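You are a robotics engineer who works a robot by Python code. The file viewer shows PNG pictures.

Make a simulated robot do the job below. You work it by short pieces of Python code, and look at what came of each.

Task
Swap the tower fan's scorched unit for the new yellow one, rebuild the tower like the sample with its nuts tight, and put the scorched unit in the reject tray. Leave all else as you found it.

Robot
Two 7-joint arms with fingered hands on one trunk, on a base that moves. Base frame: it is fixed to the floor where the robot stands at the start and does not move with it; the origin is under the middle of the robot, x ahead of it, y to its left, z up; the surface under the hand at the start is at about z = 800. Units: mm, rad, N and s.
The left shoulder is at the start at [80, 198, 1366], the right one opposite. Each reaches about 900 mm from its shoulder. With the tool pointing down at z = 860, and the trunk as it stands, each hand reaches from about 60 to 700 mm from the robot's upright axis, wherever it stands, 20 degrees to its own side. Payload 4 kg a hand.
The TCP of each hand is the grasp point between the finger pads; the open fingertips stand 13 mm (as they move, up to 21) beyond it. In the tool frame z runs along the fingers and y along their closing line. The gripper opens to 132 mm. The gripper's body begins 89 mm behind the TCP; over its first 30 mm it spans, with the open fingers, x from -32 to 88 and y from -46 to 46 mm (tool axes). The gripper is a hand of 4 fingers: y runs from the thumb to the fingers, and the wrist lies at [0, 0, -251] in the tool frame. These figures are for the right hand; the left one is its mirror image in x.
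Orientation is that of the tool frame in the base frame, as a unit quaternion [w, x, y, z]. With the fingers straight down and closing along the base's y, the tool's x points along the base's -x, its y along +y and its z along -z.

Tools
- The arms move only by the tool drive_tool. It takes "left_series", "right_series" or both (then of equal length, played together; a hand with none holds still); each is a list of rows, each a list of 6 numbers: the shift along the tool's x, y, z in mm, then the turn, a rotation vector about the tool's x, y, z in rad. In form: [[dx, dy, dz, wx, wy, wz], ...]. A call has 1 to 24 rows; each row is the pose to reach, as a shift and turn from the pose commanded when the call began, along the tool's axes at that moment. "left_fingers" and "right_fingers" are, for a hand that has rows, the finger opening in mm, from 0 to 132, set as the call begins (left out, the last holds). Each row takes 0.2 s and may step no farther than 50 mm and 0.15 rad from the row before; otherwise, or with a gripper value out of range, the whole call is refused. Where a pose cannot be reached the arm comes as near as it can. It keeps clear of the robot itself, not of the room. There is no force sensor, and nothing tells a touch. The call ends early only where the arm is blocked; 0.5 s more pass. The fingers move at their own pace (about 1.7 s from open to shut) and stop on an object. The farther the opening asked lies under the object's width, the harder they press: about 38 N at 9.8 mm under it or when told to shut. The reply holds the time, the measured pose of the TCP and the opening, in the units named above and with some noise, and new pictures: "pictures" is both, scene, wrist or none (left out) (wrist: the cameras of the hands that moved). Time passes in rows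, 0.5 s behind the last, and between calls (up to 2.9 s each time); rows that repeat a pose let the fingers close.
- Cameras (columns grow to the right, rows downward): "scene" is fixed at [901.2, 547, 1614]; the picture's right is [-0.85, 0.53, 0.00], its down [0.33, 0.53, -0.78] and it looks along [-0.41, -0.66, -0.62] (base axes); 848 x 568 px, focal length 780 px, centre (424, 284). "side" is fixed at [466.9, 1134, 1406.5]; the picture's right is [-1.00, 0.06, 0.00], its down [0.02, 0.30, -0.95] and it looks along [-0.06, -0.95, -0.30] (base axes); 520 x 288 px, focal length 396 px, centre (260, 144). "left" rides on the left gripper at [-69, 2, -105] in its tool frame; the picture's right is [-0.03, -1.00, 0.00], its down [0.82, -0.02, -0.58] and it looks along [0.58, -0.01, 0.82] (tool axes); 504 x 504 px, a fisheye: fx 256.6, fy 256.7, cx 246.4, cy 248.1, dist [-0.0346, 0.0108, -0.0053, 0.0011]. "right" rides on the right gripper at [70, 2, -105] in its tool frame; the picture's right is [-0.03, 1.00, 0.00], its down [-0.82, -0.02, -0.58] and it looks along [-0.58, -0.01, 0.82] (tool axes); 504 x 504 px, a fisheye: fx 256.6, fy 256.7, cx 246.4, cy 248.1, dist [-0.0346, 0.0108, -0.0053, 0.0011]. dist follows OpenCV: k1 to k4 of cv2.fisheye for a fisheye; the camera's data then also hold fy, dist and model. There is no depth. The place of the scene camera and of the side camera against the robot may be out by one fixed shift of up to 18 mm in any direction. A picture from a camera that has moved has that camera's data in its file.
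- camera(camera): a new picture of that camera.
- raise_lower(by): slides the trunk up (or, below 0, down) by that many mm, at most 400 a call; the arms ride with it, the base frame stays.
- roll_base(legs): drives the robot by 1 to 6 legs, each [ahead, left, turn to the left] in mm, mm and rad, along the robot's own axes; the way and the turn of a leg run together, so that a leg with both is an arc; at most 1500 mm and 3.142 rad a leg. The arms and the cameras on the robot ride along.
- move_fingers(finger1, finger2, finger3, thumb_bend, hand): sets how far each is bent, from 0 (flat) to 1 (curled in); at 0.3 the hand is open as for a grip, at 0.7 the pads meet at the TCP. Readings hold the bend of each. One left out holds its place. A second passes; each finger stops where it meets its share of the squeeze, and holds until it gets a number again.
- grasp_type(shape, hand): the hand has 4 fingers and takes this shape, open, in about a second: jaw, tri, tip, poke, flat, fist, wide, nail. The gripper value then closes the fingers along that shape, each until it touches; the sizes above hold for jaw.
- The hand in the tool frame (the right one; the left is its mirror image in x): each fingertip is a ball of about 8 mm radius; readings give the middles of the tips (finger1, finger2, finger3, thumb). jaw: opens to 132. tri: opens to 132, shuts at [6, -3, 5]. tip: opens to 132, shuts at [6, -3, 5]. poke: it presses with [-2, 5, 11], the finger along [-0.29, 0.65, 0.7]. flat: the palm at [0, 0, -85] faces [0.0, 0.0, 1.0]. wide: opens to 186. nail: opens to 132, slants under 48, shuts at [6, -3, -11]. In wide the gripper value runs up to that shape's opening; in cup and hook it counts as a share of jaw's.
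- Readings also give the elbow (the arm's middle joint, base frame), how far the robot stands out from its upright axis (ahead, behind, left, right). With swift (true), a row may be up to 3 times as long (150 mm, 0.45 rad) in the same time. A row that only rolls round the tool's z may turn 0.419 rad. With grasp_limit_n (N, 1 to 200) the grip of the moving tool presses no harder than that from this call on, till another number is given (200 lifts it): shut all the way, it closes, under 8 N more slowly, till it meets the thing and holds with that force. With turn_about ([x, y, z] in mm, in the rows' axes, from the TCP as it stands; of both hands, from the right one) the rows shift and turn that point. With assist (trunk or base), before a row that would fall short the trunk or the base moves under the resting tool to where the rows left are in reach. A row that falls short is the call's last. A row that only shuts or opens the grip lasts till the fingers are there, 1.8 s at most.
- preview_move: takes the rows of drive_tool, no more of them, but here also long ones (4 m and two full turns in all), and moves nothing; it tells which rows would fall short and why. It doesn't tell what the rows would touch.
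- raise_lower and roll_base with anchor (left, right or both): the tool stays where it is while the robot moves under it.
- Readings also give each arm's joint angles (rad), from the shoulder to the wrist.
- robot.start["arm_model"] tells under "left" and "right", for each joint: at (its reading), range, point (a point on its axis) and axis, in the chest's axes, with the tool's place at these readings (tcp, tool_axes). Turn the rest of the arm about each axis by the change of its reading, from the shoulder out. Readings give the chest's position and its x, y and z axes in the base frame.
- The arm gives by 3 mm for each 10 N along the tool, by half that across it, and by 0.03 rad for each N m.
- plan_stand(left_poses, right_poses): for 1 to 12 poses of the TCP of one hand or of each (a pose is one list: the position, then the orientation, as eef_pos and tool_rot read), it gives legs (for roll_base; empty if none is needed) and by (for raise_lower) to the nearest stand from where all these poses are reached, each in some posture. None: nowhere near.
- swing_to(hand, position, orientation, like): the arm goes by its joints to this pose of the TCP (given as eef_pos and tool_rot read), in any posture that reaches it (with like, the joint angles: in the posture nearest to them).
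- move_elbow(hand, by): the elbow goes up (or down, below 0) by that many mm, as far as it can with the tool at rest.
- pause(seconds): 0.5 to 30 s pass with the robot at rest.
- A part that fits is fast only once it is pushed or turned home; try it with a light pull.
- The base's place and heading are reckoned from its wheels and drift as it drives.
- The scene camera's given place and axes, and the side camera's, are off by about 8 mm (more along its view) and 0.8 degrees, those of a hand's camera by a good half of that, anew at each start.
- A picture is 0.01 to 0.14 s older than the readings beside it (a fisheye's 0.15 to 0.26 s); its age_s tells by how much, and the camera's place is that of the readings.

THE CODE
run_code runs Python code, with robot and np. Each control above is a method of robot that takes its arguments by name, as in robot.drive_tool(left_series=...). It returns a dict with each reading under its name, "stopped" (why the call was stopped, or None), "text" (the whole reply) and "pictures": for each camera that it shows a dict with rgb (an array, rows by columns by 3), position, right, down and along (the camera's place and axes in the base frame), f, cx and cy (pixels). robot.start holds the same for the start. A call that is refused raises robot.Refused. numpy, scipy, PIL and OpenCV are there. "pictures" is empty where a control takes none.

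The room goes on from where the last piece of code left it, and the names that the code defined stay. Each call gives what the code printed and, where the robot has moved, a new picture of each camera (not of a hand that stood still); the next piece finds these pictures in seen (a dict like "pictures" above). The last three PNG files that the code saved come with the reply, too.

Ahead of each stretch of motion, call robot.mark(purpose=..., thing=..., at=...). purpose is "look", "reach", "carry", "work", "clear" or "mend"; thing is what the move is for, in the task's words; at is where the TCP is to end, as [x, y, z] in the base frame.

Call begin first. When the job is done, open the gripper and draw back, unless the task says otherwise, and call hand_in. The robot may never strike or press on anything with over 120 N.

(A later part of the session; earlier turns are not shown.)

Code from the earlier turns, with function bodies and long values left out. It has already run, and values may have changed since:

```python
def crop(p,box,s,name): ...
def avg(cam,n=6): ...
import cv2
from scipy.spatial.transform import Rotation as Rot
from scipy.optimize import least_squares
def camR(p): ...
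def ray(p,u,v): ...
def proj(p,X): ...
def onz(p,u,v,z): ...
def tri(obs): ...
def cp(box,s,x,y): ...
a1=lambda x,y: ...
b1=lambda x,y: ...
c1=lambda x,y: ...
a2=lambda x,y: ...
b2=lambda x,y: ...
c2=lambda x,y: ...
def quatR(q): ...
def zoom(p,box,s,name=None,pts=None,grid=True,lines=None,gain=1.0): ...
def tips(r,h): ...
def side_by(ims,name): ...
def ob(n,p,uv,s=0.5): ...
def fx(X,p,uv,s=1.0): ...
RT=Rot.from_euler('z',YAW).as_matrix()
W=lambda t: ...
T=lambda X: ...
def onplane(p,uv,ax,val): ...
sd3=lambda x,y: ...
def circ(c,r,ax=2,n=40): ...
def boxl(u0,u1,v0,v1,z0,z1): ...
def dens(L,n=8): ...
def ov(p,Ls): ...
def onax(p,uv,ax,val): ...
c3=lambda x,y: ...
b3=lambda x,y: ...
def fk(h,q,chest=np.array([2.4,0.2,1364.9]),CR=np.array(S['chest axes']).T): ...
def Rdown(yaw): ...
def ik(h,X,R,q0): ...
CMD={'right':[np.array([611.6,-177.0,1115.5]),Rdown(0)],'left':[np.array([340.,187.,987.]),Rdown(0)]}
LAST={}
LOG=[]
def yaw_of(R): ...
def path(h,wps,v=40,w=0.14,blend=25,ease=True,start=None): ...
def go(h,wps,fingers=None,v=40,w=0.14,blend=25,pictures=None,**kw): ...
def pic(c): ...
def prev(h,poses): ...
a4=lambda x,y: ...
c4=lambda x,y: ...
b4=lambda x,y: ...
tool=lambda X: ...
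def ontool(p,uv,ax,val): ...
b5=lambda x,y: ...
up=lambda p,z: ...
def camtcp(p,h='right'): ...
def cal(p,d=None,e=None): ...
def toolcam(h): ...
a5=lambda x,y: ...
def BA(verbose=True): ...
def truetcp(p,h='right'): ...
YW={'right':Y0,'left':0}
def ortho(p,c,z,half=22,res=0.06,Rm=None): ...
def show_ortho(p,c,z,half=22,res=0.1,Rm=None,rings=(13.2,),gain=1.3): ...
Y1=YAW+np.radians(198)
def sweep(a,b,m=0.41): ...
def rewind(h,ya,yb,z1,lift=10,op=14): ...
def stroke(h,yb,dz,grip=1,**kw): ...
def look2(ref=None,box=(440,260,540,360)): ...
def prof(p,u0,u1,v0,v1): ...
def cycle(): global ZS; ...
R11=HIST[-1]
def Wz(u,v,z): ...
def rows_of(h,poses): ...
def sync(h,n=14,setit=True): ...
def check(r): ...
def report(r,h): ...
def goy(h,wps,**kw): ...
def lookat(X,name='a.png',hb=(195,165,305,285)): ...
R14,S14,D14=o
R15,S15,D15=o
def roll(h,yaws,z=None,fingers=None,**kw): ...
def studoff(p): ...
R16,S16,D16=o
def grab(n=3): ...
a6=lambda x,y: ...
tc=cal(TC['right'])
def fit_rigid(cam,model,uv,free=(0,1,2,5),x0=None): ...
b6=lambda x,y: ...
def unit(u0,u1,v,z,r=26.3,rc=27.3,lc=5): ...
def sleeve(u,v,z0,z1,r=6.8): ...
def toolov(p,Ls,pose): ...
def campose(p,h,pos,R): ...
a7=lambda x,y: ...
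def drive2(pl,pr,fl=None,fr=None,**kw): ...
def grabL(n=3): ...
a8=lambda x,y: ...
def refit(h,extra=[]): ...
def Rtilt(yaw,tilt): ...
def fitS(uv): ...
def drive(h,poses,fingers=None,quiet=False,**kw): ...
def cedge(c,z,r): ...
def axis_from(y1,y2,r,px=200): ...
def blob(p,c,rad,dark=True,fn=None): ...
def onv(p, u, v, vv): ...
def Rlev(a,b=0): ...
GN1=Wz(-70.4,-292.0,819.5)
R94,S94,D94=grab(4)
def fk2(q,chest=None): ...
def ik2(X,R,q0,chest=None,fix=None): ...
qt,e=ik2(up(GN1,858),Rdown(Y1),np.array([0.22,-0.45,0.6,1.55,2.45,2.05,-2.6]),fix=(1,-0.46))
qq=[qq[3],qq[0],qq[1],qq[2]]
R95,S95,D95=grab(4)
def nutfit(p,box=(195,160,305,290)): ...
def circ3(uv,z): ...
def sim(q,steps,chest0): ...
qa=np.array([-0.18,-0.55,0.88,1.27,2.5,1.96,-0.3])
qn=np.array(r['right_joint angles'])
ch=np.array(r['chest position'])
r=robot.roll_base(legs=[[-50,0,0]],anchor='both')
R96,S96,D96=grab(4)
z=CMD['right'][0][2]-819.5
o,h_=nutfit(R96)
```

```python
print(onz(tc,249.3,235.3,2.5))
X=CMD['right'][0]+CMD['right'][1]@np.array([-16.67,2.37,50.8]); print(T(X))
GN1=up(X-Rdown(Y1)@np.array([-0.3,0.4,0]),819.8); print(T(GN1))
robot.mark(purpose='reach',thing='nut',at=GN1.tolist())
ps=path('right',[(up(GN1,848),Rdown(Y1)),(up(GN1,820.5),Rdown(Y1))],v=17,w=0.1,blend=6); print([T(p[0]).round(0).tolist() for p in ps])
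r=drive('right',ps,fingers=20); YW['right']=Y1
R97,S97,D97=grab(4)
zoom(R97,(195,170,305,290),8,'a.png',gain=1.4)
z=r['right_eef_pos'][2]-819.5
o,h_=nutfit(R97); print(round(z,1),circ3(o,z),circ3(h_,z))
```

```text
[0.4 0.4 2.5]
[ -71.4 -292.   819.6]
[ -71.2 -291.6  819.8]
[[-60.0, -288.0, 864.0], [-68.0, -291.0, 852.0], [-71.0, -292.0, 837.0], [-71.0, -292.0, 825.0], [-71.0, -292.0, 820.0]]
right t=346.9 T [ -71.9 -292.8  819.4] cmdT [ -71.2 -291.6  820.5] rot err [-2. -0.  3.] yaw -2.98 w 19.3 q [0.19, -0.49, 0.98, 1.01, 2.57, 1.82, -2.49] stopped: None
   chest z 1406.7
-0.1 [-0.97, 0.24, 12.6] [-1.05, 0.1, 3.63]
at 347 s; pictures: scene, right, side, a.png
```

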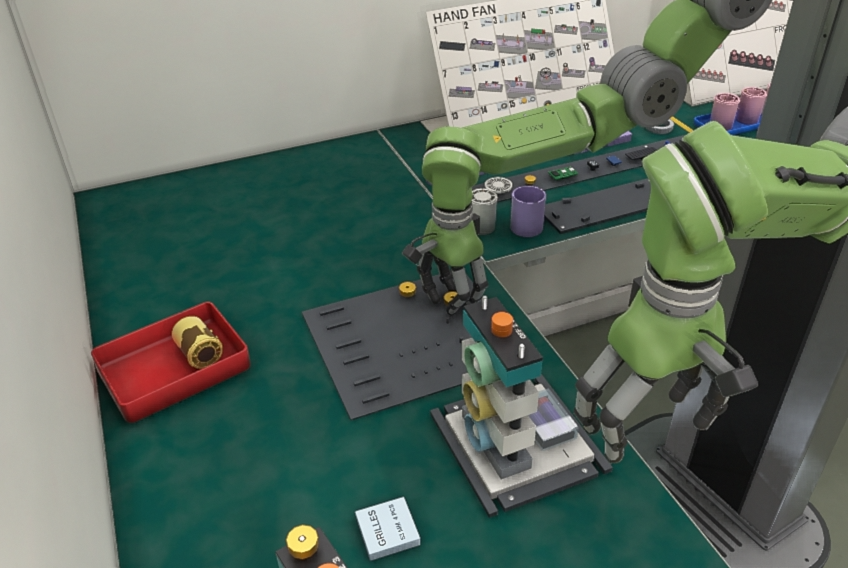

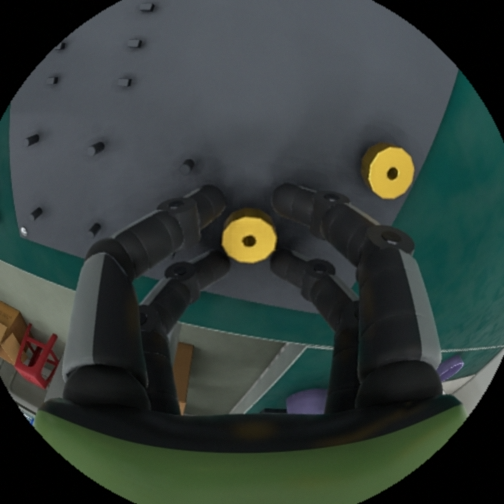

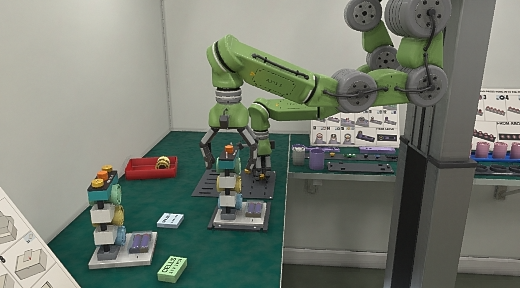

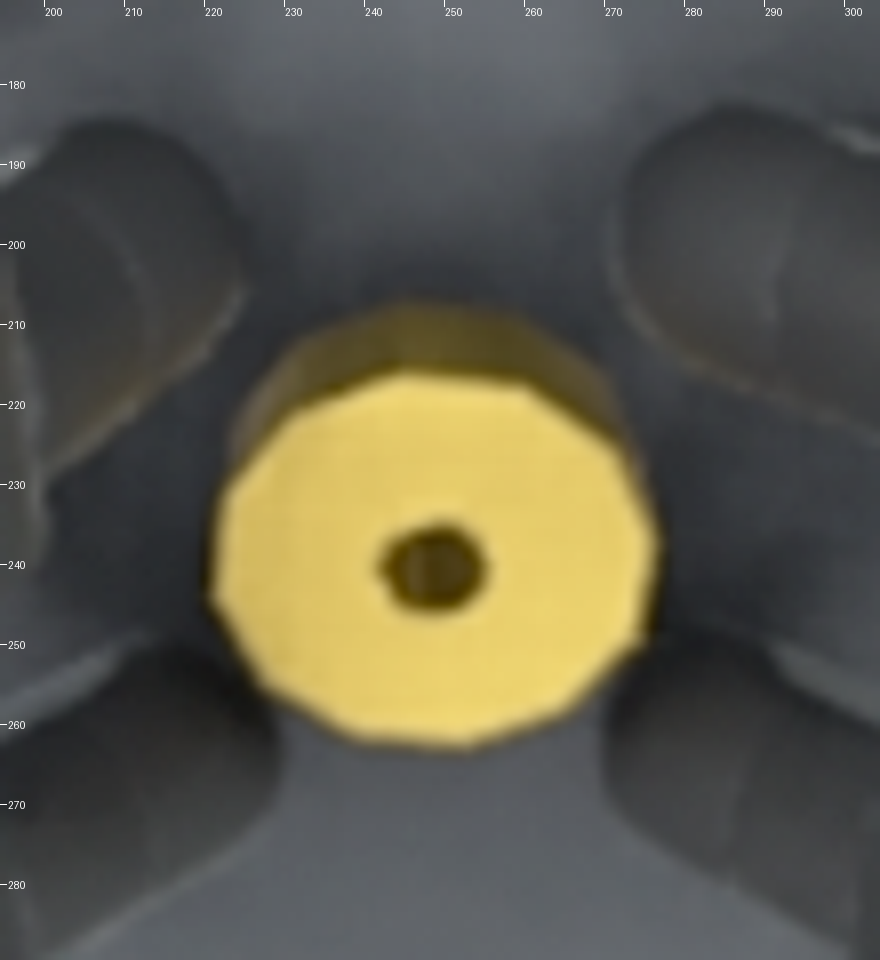

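```python
p0=CMD['right'][0]
r=drive('right',[(p0,Rdown(Y1))],fingers=2,grasp_limit_n=12); print(r['right_fingertips'])
pA=avg('right',3); pA['cam']='right'
robot.mark(purpose='carry',thing='nut',at=Wz(0,-47,1030).tolist())
r=drive('right',[(up(p0,826),Rdown(Y1)),(up(p0,834),Rdown(Y1))])
R98,S98,D98=grab(4)
side_by([zoom(pA,(195,170,305,290),7,gain=1.4),zoom(R98,(195,170,305,290),7,gain=1.4)],'a.png')
print(r['right_fingertips'])
```

```text
right t=348.2 T [ -71.9 -292.8  819.2] cmdT [ -71.2 -291.6  820.5] rot err [-2. -0.  3.] yaw -2.98 w 0.0 q [0.19, -0.49, 0.98, 1.01, 2.57, 1.82, -2.49] stopped: None
   chest z 1406.7
[[18.1, 1.8, 3.9], [-17.9, 2.2, 4.2], [-17.8, -2.9, 4.1], [19.6, -3.5, 3.7]]
right t=349.1 T [ -69.9 -291.   834.2] cmdT [ -71.2 -291.6  834. ] rot err [-2. -0.  3.] yaw -2.98 w 0.0 q [0.19, -0.51, 1.02, 1.03, 2.54, 1.87, -2.51] stopped: None
   chest z 1406.7
[[18.1, 1.8, 3.9], [-17.8, 3.6, 5.4], [-18.3, -2.7, 4.9], [18.9, -4.9, 4.8]]
at 349 s; pictures: scene, right, side, a.png
```

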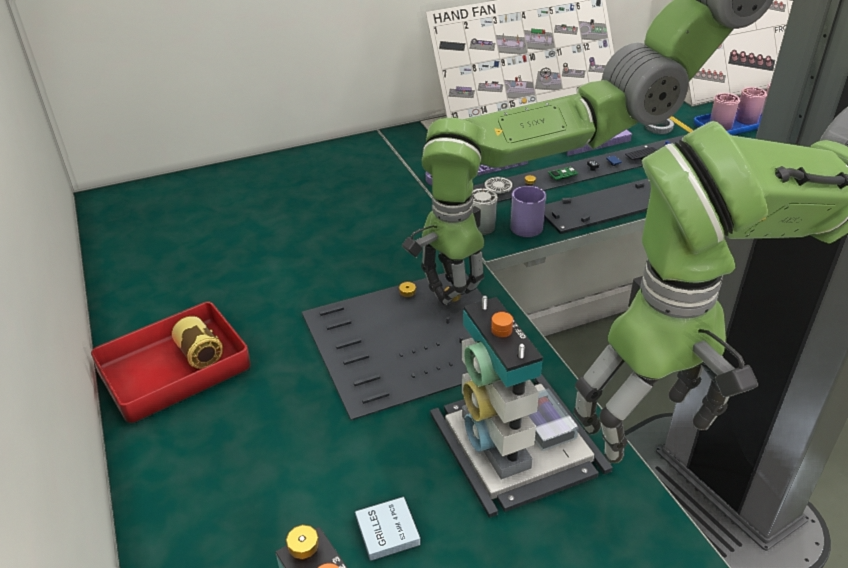

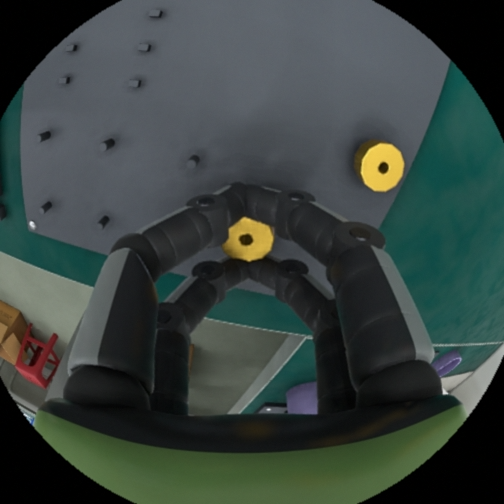

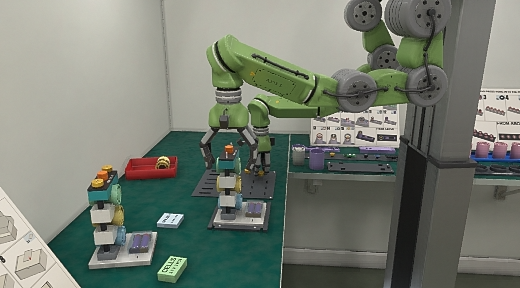

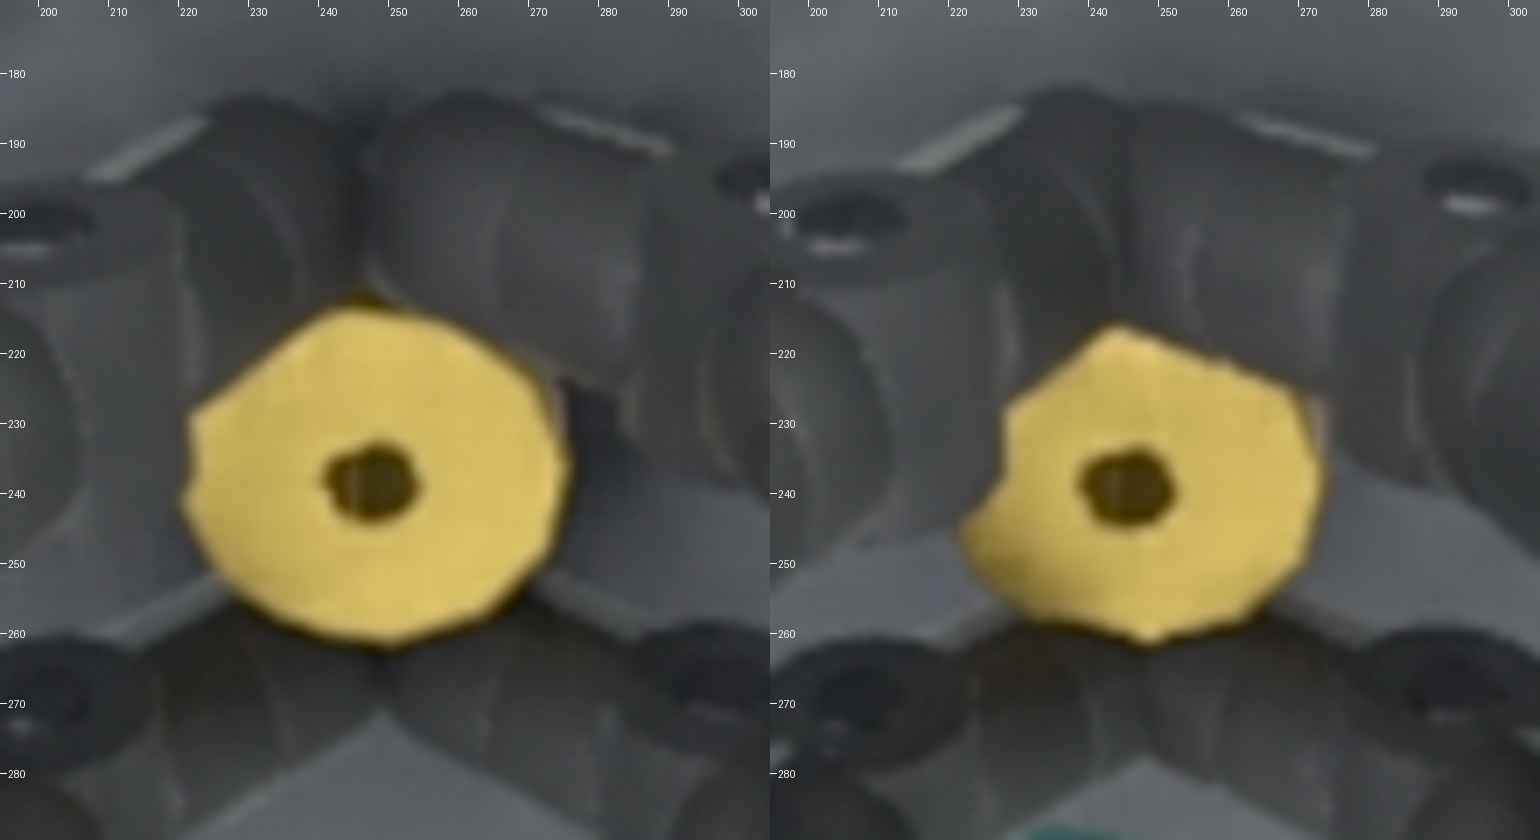

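```python
RY=Rdown(Y1)
t=onz(tc,245.6,239.2,1.5); print(t)
tg=up(Wz(-0.6,-47.2,0)-RY@np.array([t[0],t[1],0]),1051); print(T(tg))
robot.mark(purpose='carry',thing='nut',at=up(tg,1031).tolist())
ps=path('right',[(Wz(-62,-285,865),RY),(Wz(-8,-125,1052),RY),(up(tg,1059),RY),(tg,RY)],v=30,blend=16); print([T(p[0]).round(0).tolist() for p in ps])
r=drive('right',ps)
R99,S99,D99=grab(4); L25=avg('left',4); L25['cam']='left'
zoom(R99,(90,130,330,290),5,'a.png',gain=1.5)
side_by([zoom(S99,(455,255,525,330),11,gain=1.5),zoom(L25,(240,345,300,405),13,gain=1.5)],'b.png')
print(r['right_fingertips'])
```

```text
[-1.1 -1.4  1.5]
[   0.9  -48.2 1051. ]
[[-67.0, -289.0, 848.0], [-60.0, -278.0, 873.0], [-53.0, -259.0, 895.0], [-47.0, -241.0, 917.0], [-41.0, -222.0, 938.0], [-34.0, -203.0, 961.0], [-28.0, -185.0, 982.0], [-22.0, -166.0, 1005.0], [-16.0, -147.0, 1026.0], [-9.0, -127.0, 1047.0], [-5.0, -101.0, 1054.0], [-2.0, -72.0, 1057.0], [0.0, -52.0, 1057.0], [1.0, -48.0, 1051.0]]
right t=352.4 T [   2.8  -47.  1051. ] cmdT [   0.9  -48.2 1051. ] rot err [-2. -0.  3.] yaw -2.98 w 0.0 q [-0.37, -0.01, 1.3, 0.64, 2.15, 2.5, -2.35] stopped: None
   chest z 1408.6
[[18.2, 1.9, 5.2], [-17.8, 3.6, 5.4], [-18.3, -2.7, 4.9], [19.0, -5.1, 6.0]]
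at 352 s; pictures: scene, right, side, a.png, b.png
```

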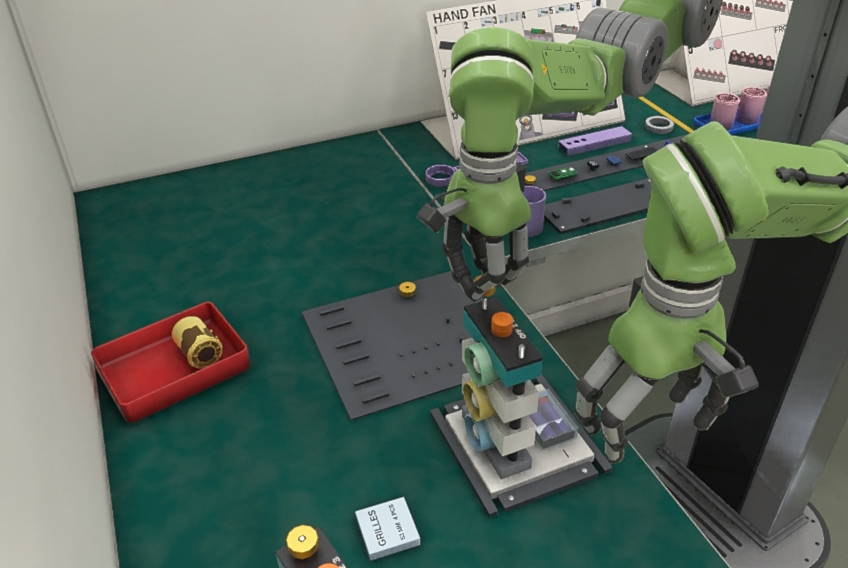

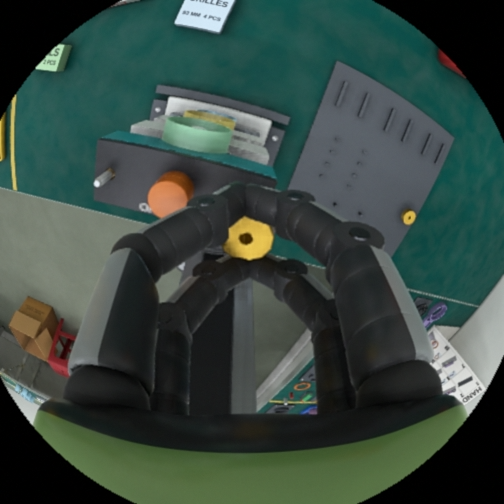

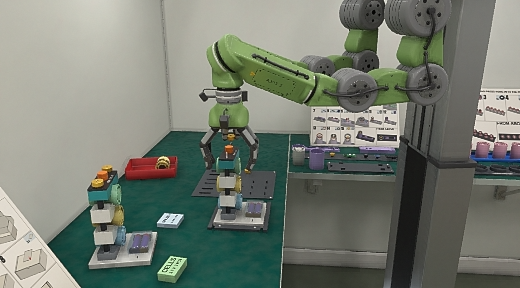

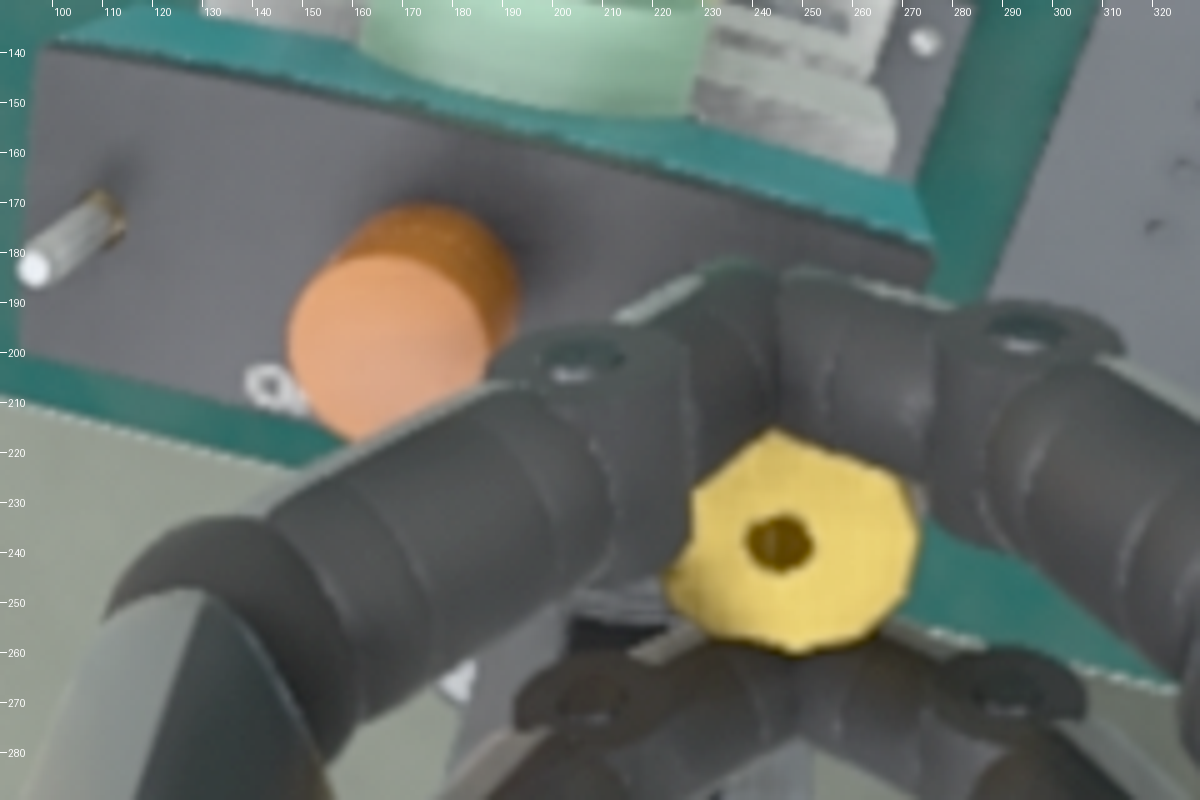

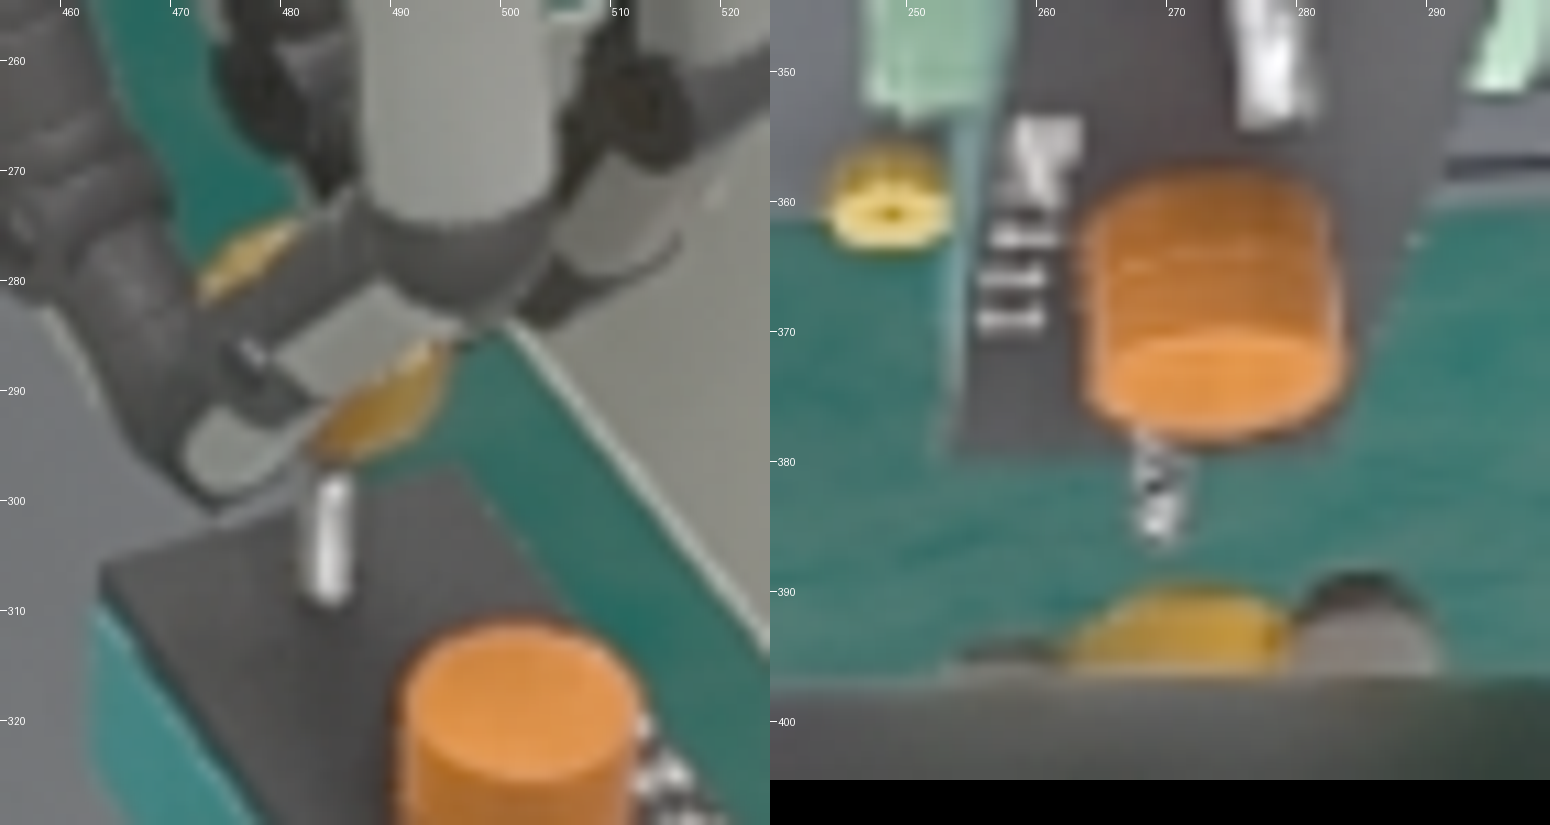

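```python
side_by([zoom(R94,(200,112,300,170),8,gain=1.5),zoom(R94,(205,205,295,300),8,gain=1.5)],'a.png')
side_by([zoom(R99,(85,125,195,225),8,gain=1.5),zoom(R99,(215,165,295,265),8,gain=1.5)],'b.png')
zoom(R11,(40,120,330,290),5,'c.png',gain=1.5)
for z in (26.1,24,22): print(z,onz(tc,247.6,150.8,z),onz(tc,250,286.6,z))
```

```text
26.1 [36.8  0.4 26.1] [-55.7   0.6  26.1]
24 [37.2  0.4 24. ] [-53.8   0.6  24. ]
22 [37.7  0.4 22. ] [-51.9   0.6  22. ]
at 352 s; pictures: a.png, b.png, c.png
```

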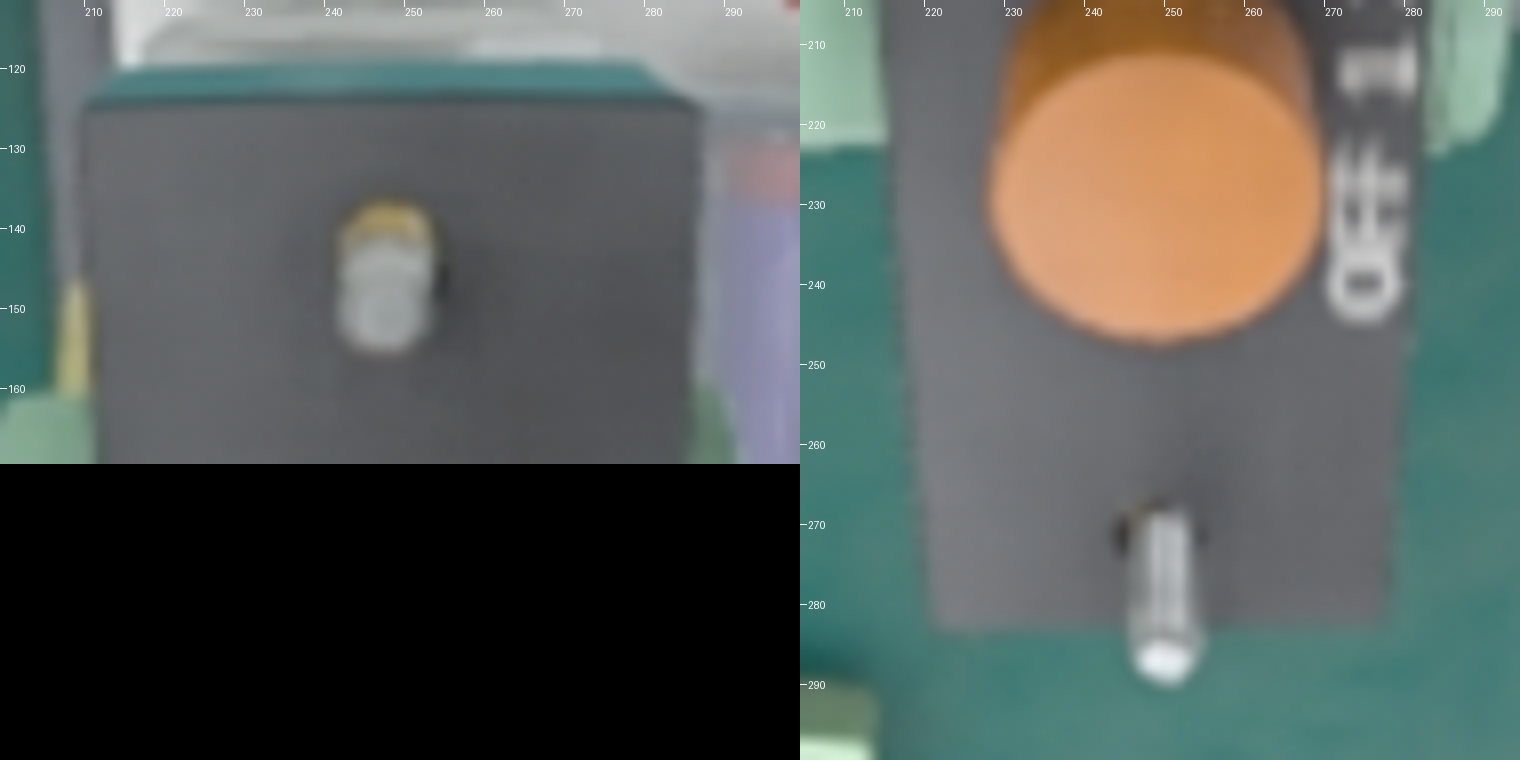

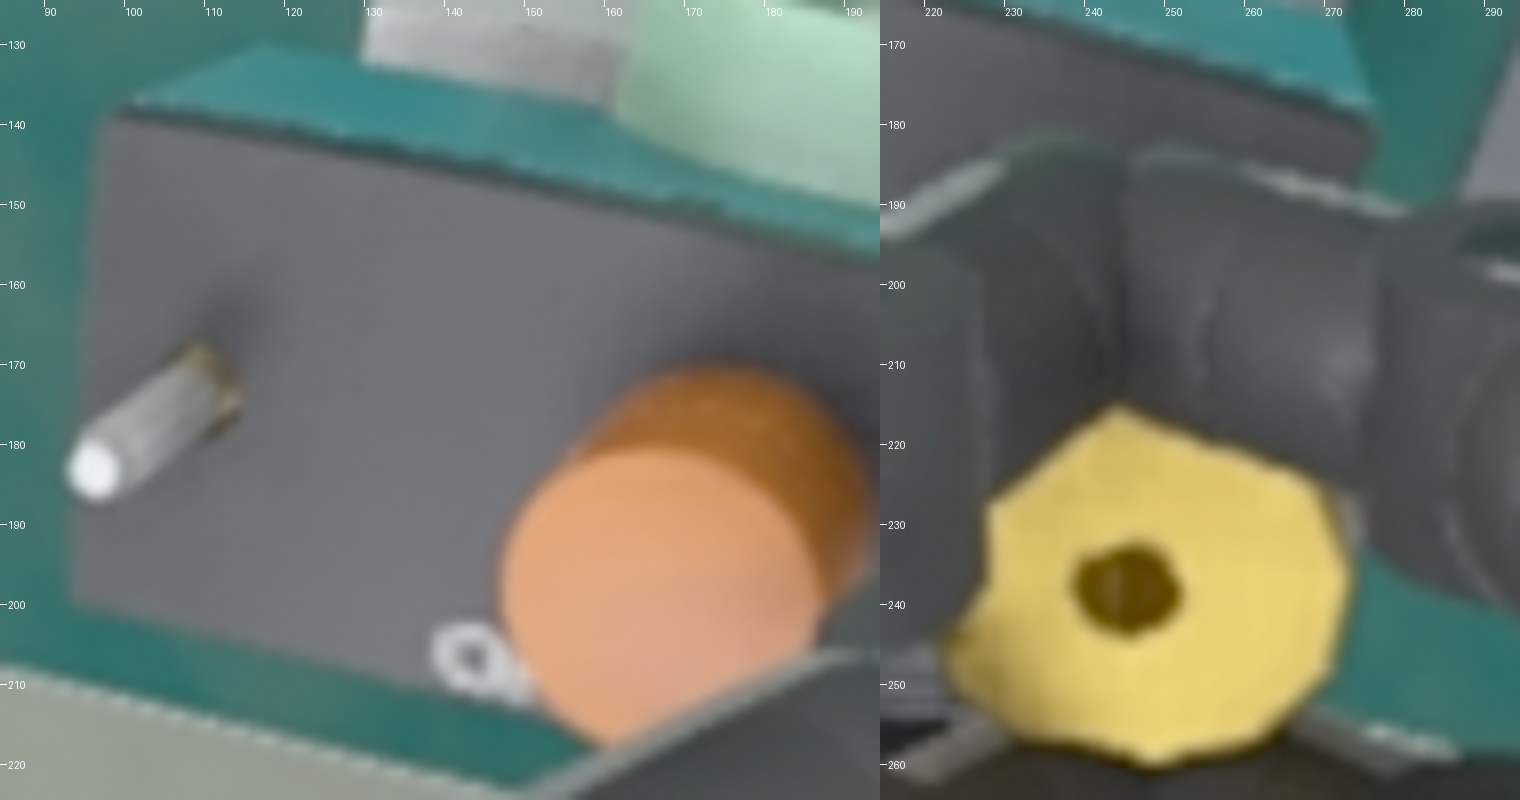

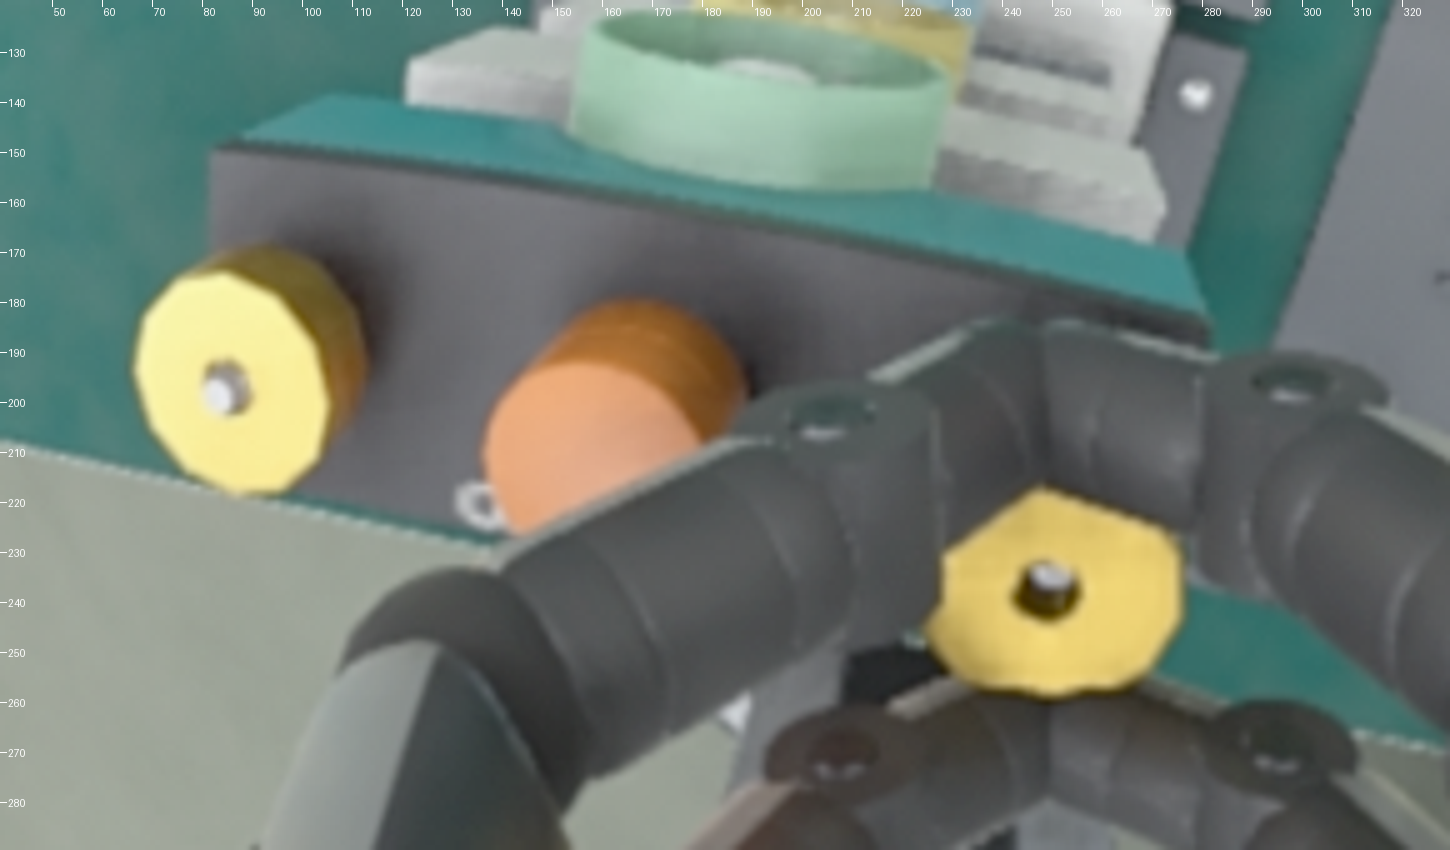

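```python
zt=23.3; zp=42.0
F94=dict(pm=(209.3,125.2,zp),mm=(287.3,125.2,zp),pp=(220.6,283.3,zp),mp=(278.3,283,zp),tl=(250,286.9,zt),tr=(247.6,150.9,zt),O=(274.8,239.6,zp))
PM={k:onz(tc,*v) for k,v in F94.items()}
bt=np.array([onz(tc,u,v,zt-1.7) for u,v in [(228.2,229.5),(269.6,229),(249,211.2),(249,247)]]); PM['b']=np.array([(bt[2,0]+bt[3,0])/2,(bt[0,1]+bt[1,1])/2,zt-1.7]); RBT=(bt[2,0]-bt[3,0])/2
print({k:v.round(1).tolist() for k,v in PM.items()},RBT,bt[1,1]-bt[0,1])
def fitplate(obs,bpts,Rtool,z0,tilt_sd=0.003):
    # model is in the tool frame of R94; prior orientation from the readings
    R0=Rtool.T@quatR(LOG94['right_tool_rot'])
    def pose(x): return R0@Rot.from_rotvec(x[3:]).as_matrix(),x[:3]
    def res(x):
        Rm,t=pose(x); e=[proj(tc,Rm@PM[k]+t)-np.array(v) for k,v in obs.items()]
        c=Rm@PM['b']+t
        e+=[[2*(np.linalg.norm((onz(tc,u,v,c[2])-c)[:2])-RBT)] for u,v in bpts]
        e+=[x[3:5]/tilt_sd*0.3,[x[5]/0.01*0.3]]
        return np.concatenate(e)
    s=least_squares(res,[0,0,z0,0,0,0]); Rm,t=pose(s.x); print('res',s.fun.round(1),'rot',(s.x[3:]*1000).round(0))
    return Rm@PM['tr']+t,Rm@PM['tl']+t
LOG94=[r_ for h,c,r_ in LOG if h=='right' and abs(c[0][2]-1052)<0.01 and abs(T(c[0])[1]+10)<0.1][-1]
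a,b=fitplate(dict(pp=(97.6,139.2),pm=(276.3,181.6),mp=(93.3,199.6),tl=(96.3,183.1),O=(143.4,206.7)),[(147,198),(165,180.5),(187.2,199),(153,212.5),(151.5,186.5),(180,186)],quatR(LAST['r']['right_tool_rot']),-2)
print('right stud tip in tool',a.round(2),'nut top',onz(tc,245.4,238.0,1.0),onz(tc,245.4,238.0,2.5))
```

```text
{'pm': [49.4, -20.6, 42.0], 'mm': [48.7, 23.0, 42.0], 'pp': [-66.8, -21.9, 42.0], 'mp': [-67.6, 22.6, 42.0], 'tl': [-53.4, 0.6, 23.3], 'tr': [37.3, 0.4, 23.3], 'O': [-27.7, 18.0, 42.0], 'b': [-7.7, 0.4, 21.6]} 11.784845794568444 23.495114845032177
res [-0.5 -1.3 -0.4 -0.6 -0.6  0.1  1.   1.  -0.2 -1.1  0.2  0.5 -0.4 -0.4  0.4  0.2 -0.6  0.9 -0.1] rot [-6.  9. -4.]
right stud tip in tool [-1.3 -1.  21.7] nut top [-0.1 -1.5  1. ] [-1.1 -1.5  2.5]
at 352 s; pictures: none, as the robot has not moved
```

```python
a2,b2=fitplate(dict(pp=(81.8,149.8),pm=(282,186.3),tl=(83.6,198.6),O=(135.3,220.3)),[(136.2,210),(155,192),(178.5,206.5),(141,222),(141,198)],quatR(LOG[11][2]['right_tool_rot']),-20)
print('R11 fit',a2.round(2),'seen',onz(tc,249.8,234.7,a2[2]))
# scene and left camera: draw the collar where it would be if it were on the stud's axis
def ring(c,z,r): return np.array([Wz(c[0]+r*np.cos(t),c[1]+r*np.sin(t),z) for t in np.linspace(0,2*np.pi,50)])
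qs=cal(S99); cs=T(onz(qs,484.3,296.6,1027.3)); ql=cal(L25); cl=onv(ql,269.3,385.5,-47.2); print(cs,cl)
Ls=[np.array([proj(qs,x) for x in ring(cs,z,r_)]) for z,r_ in ((1033,10),(1049.5,13),(1041,13))]
Ll=[np.array([proj(ql,x) for x in ring(cl,cl[2]+z,r_)]) for z,r_ in ((5.7,10),(13.7,13))]
side_by([zoom(S99,(465,268,505,308),20,gain=1.7,lines=Ls),zoom(L25,(250,370,290,400),20,gain=1.5,lines=Ll)],'a.png')
side_by([zoom(S94,(395,278,422,300),28,gain=1.5),zoom(D94,(238,162,256,177),40,gain=1.5)],'b.png')
zoom(D99,(215,125,250,160),24,'c.png',gain=1.5)
```

```text
res [-0.5 -1.7 -1.1 -0.6 -0.6  0.7  0.5 -1.1  0.9  0.8 -0.9 -1.4  1.2 -0.9  1.  -1.6] rot [ -9.  10. -52.]
R11 fit [1.4 0.5 4.1] seen [-0.2  0.7  4.1]
[  -0.2  -47.1 1027.3] [  -1.   -47.2 1021.9]
at 352 s; pictures: a.png, b.png, c.png
```

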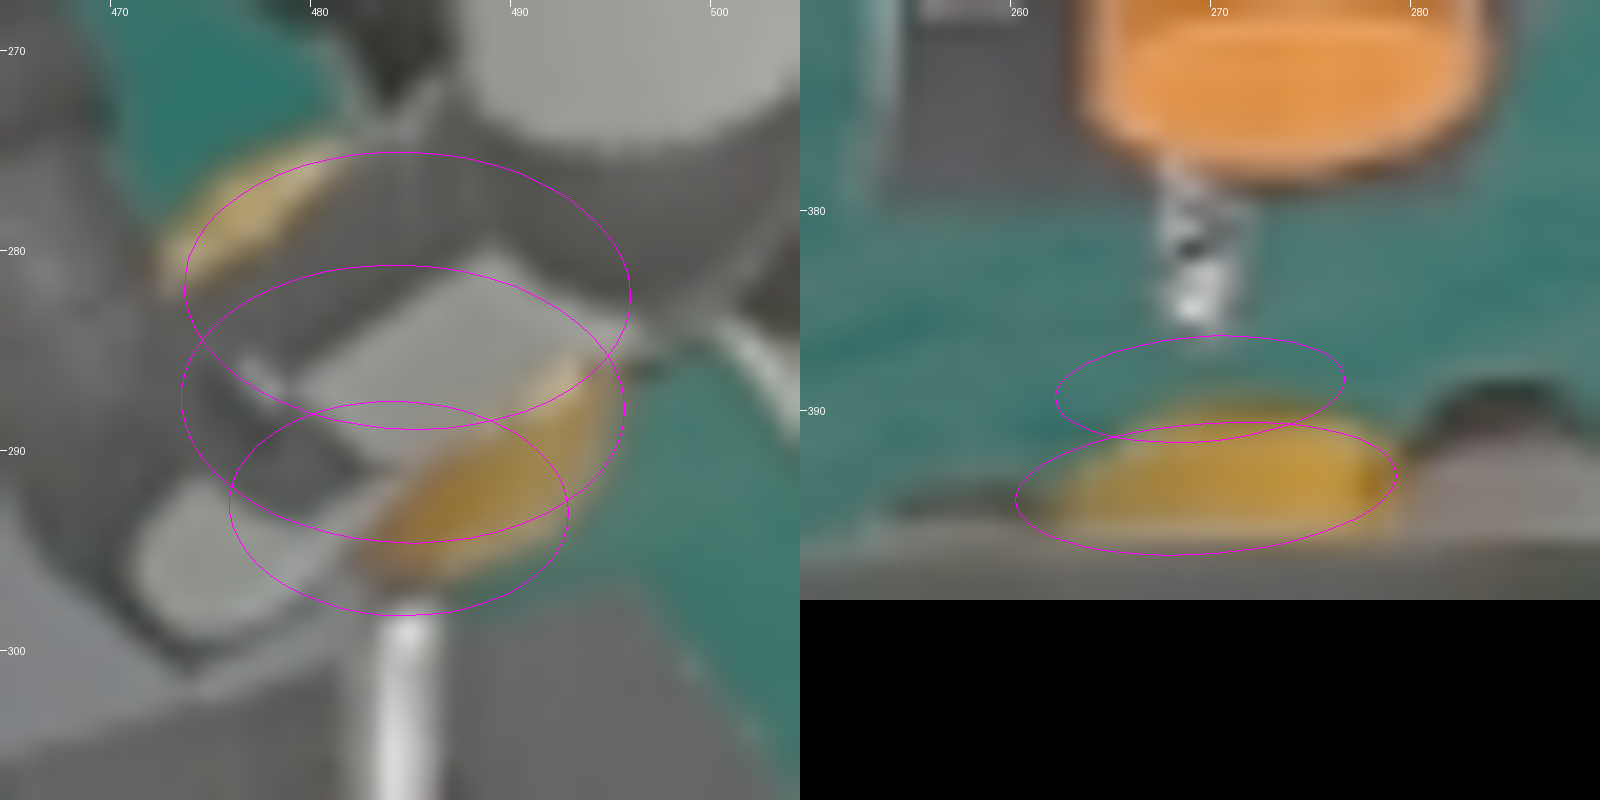

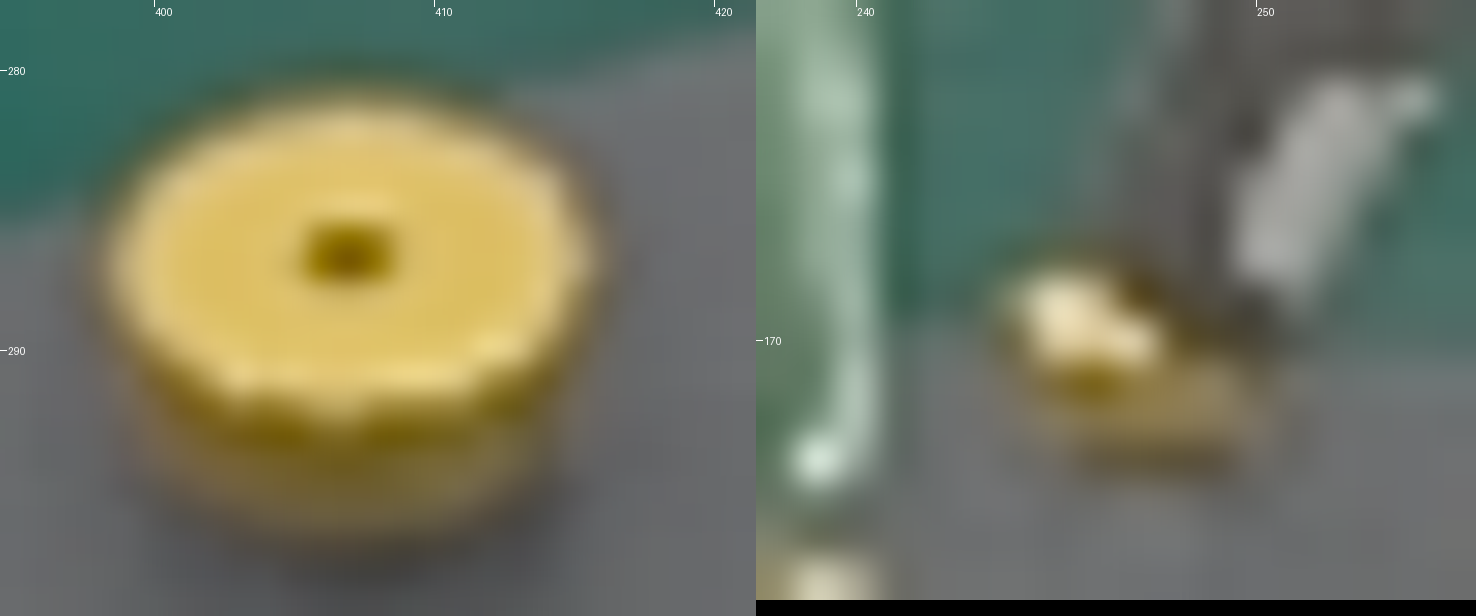

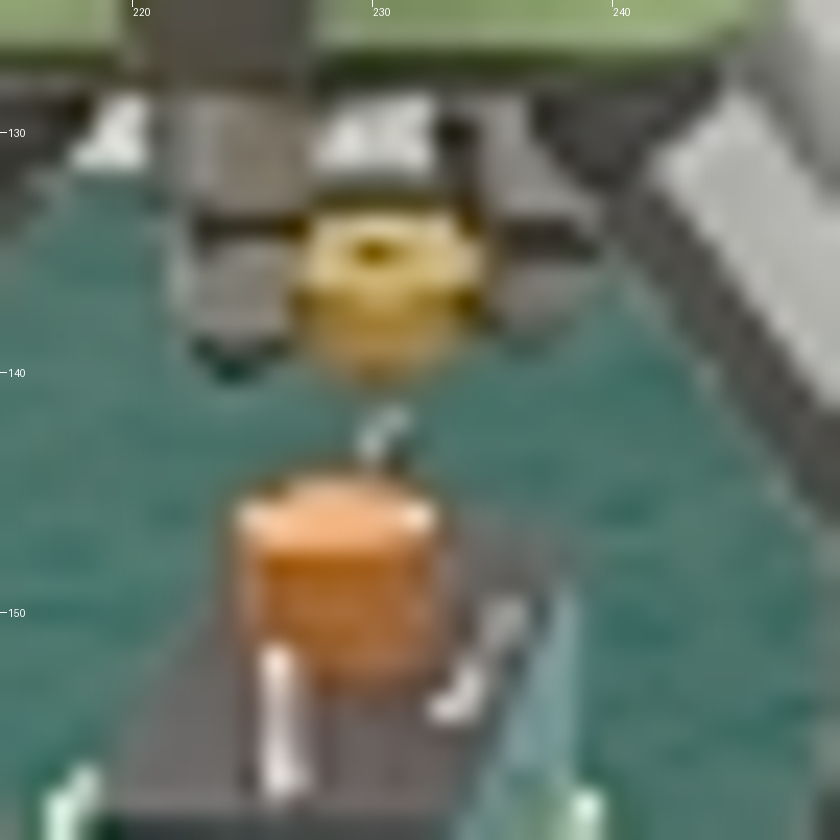

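```python
r=drive('right',[(Wz(-0.4,-49.0,1049.5),RY),(Wz(-1.0,-49.4,1047),RY)])
R100,S100,D100=grab(4); L26=avg('left',4); L26['cam']='left'
def track(pa,pb,pts,h=6,s=12):
    A=cv2.resize(pa['rgb'].astype(np.float32),None,fx=4,fy=4,interpolation=cv2.INTER_CUBIC); B=cv2.resize(pb['rgb'].astype(np.float32),None,fx=4,fy=4,interpolation=cv2.INTER_CUBIC); out=[]
    for u,v in pts:
        x,y=int(round((u+.5)*4)),int(round((v+.5)*4)); Tm=A[y-4*h:y+4*h,x-4*h:x+4*h]; Sx=B[y-4*(h+s):y+4*(h+s),x-4*(h+s):x+4*(h+s)]
        m=cv2.matchTemplate(Sx,Tm,cv2.TM_SQDIFF); _,_,l,_=cv2.minMaxLoc(m); out.append((u+l[0]/4-s,v+l[1]/4-s))
    return out
O99=dict(pp=(97.6,139.2),pm=(276.3,181.6),mp=(93.3,199.6),tl=(96.3,183.1),O=(143.4,206.7)); B99=[(147,198),(165,180.5),(187.2,199),(153,212.5),(151.5,186.5),(180,186)]
zoom(R100,(80,125,300,270),6,'a.png',gain=1.5,pts=track(R99,R100,list(O99.values()),h=4,s=8))
ob=dict(zip(O99,track(R99,R100,list(O99.values()),h=4,s=8))); ob.pop('pm'); bp=track(R99,R100,B99[:2]+B99[4:],h=5,s=6); print(ob,bp)
a,b=fitplate(ob,bp,quatR(r['right_tool_rot']),-6); print('stud',a.round(2))
o9=dict(O99); o9.pop('pm'); print('before',fitplate(o9,B99[:2]+B99[4:],quatR(r['right_tool_rot']),-2)[0].round(2))
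qs=cal(S100); ql=cal(L26); cl=onv(ql,269.3,385.5,-47.2)
Ls=[np.array([proj(qs,x) for x in ring(cs,z,r_)]) for z,r_ in ((1045.5,13),(1037,13))]
Ll=[np.array([proj(ql,x) for x in ring(cl,cl[2]+z,r_)]) for z,r_ in ((9.7,13),)]
side_by([zoom(S100,(465,268,505,308),20,gain=1.7,lines=Ls),zoom(L26,(250,370,290,400),20,gain=1.5,lines=Ll)],'b.png')
```

```text
right t=353.3 T [  -1.   -48.6 1047.7] cmdT [  -1.   -49.4 1047. ] rot err [-2. -0.  3.] yaw -2.98 w 0.0 q [-0.36, -0.03, 1.3, 0.66, 2.16, 2.5, -2.35] stopped: None
   chest z 1408.6
{'pp': (92.1, 137.95), 'mp': (88.3, 199.6), 'tl': (90.3, 182.6), 'O': (138.15, 206.45)} [(141.0, 197.5), (160.5, 179.0), (145.75, 185.5), (174.75, 185.0)]
res [-0.8 -0.7 -0.5  0.1  1.   1.1  0.1 -1.4  0.2  0.5 -0.1  0.2 -0.7  0.6 -0.3] rot [ -7.   6. -11.]
stud [ 0.9 -3.2 19.5]
res [-0.6 -0.8 -0.4  0.2  1.1  1.1 -0.2 -1.3  0.1  0.2  0.1  0.2 -0.6  0.6 -0.3] rot [-6.  6. -8.]
before [-1.3 -1.3 22.9]
at 353 s; pictures: scene, right, side, a.png, b.png
```

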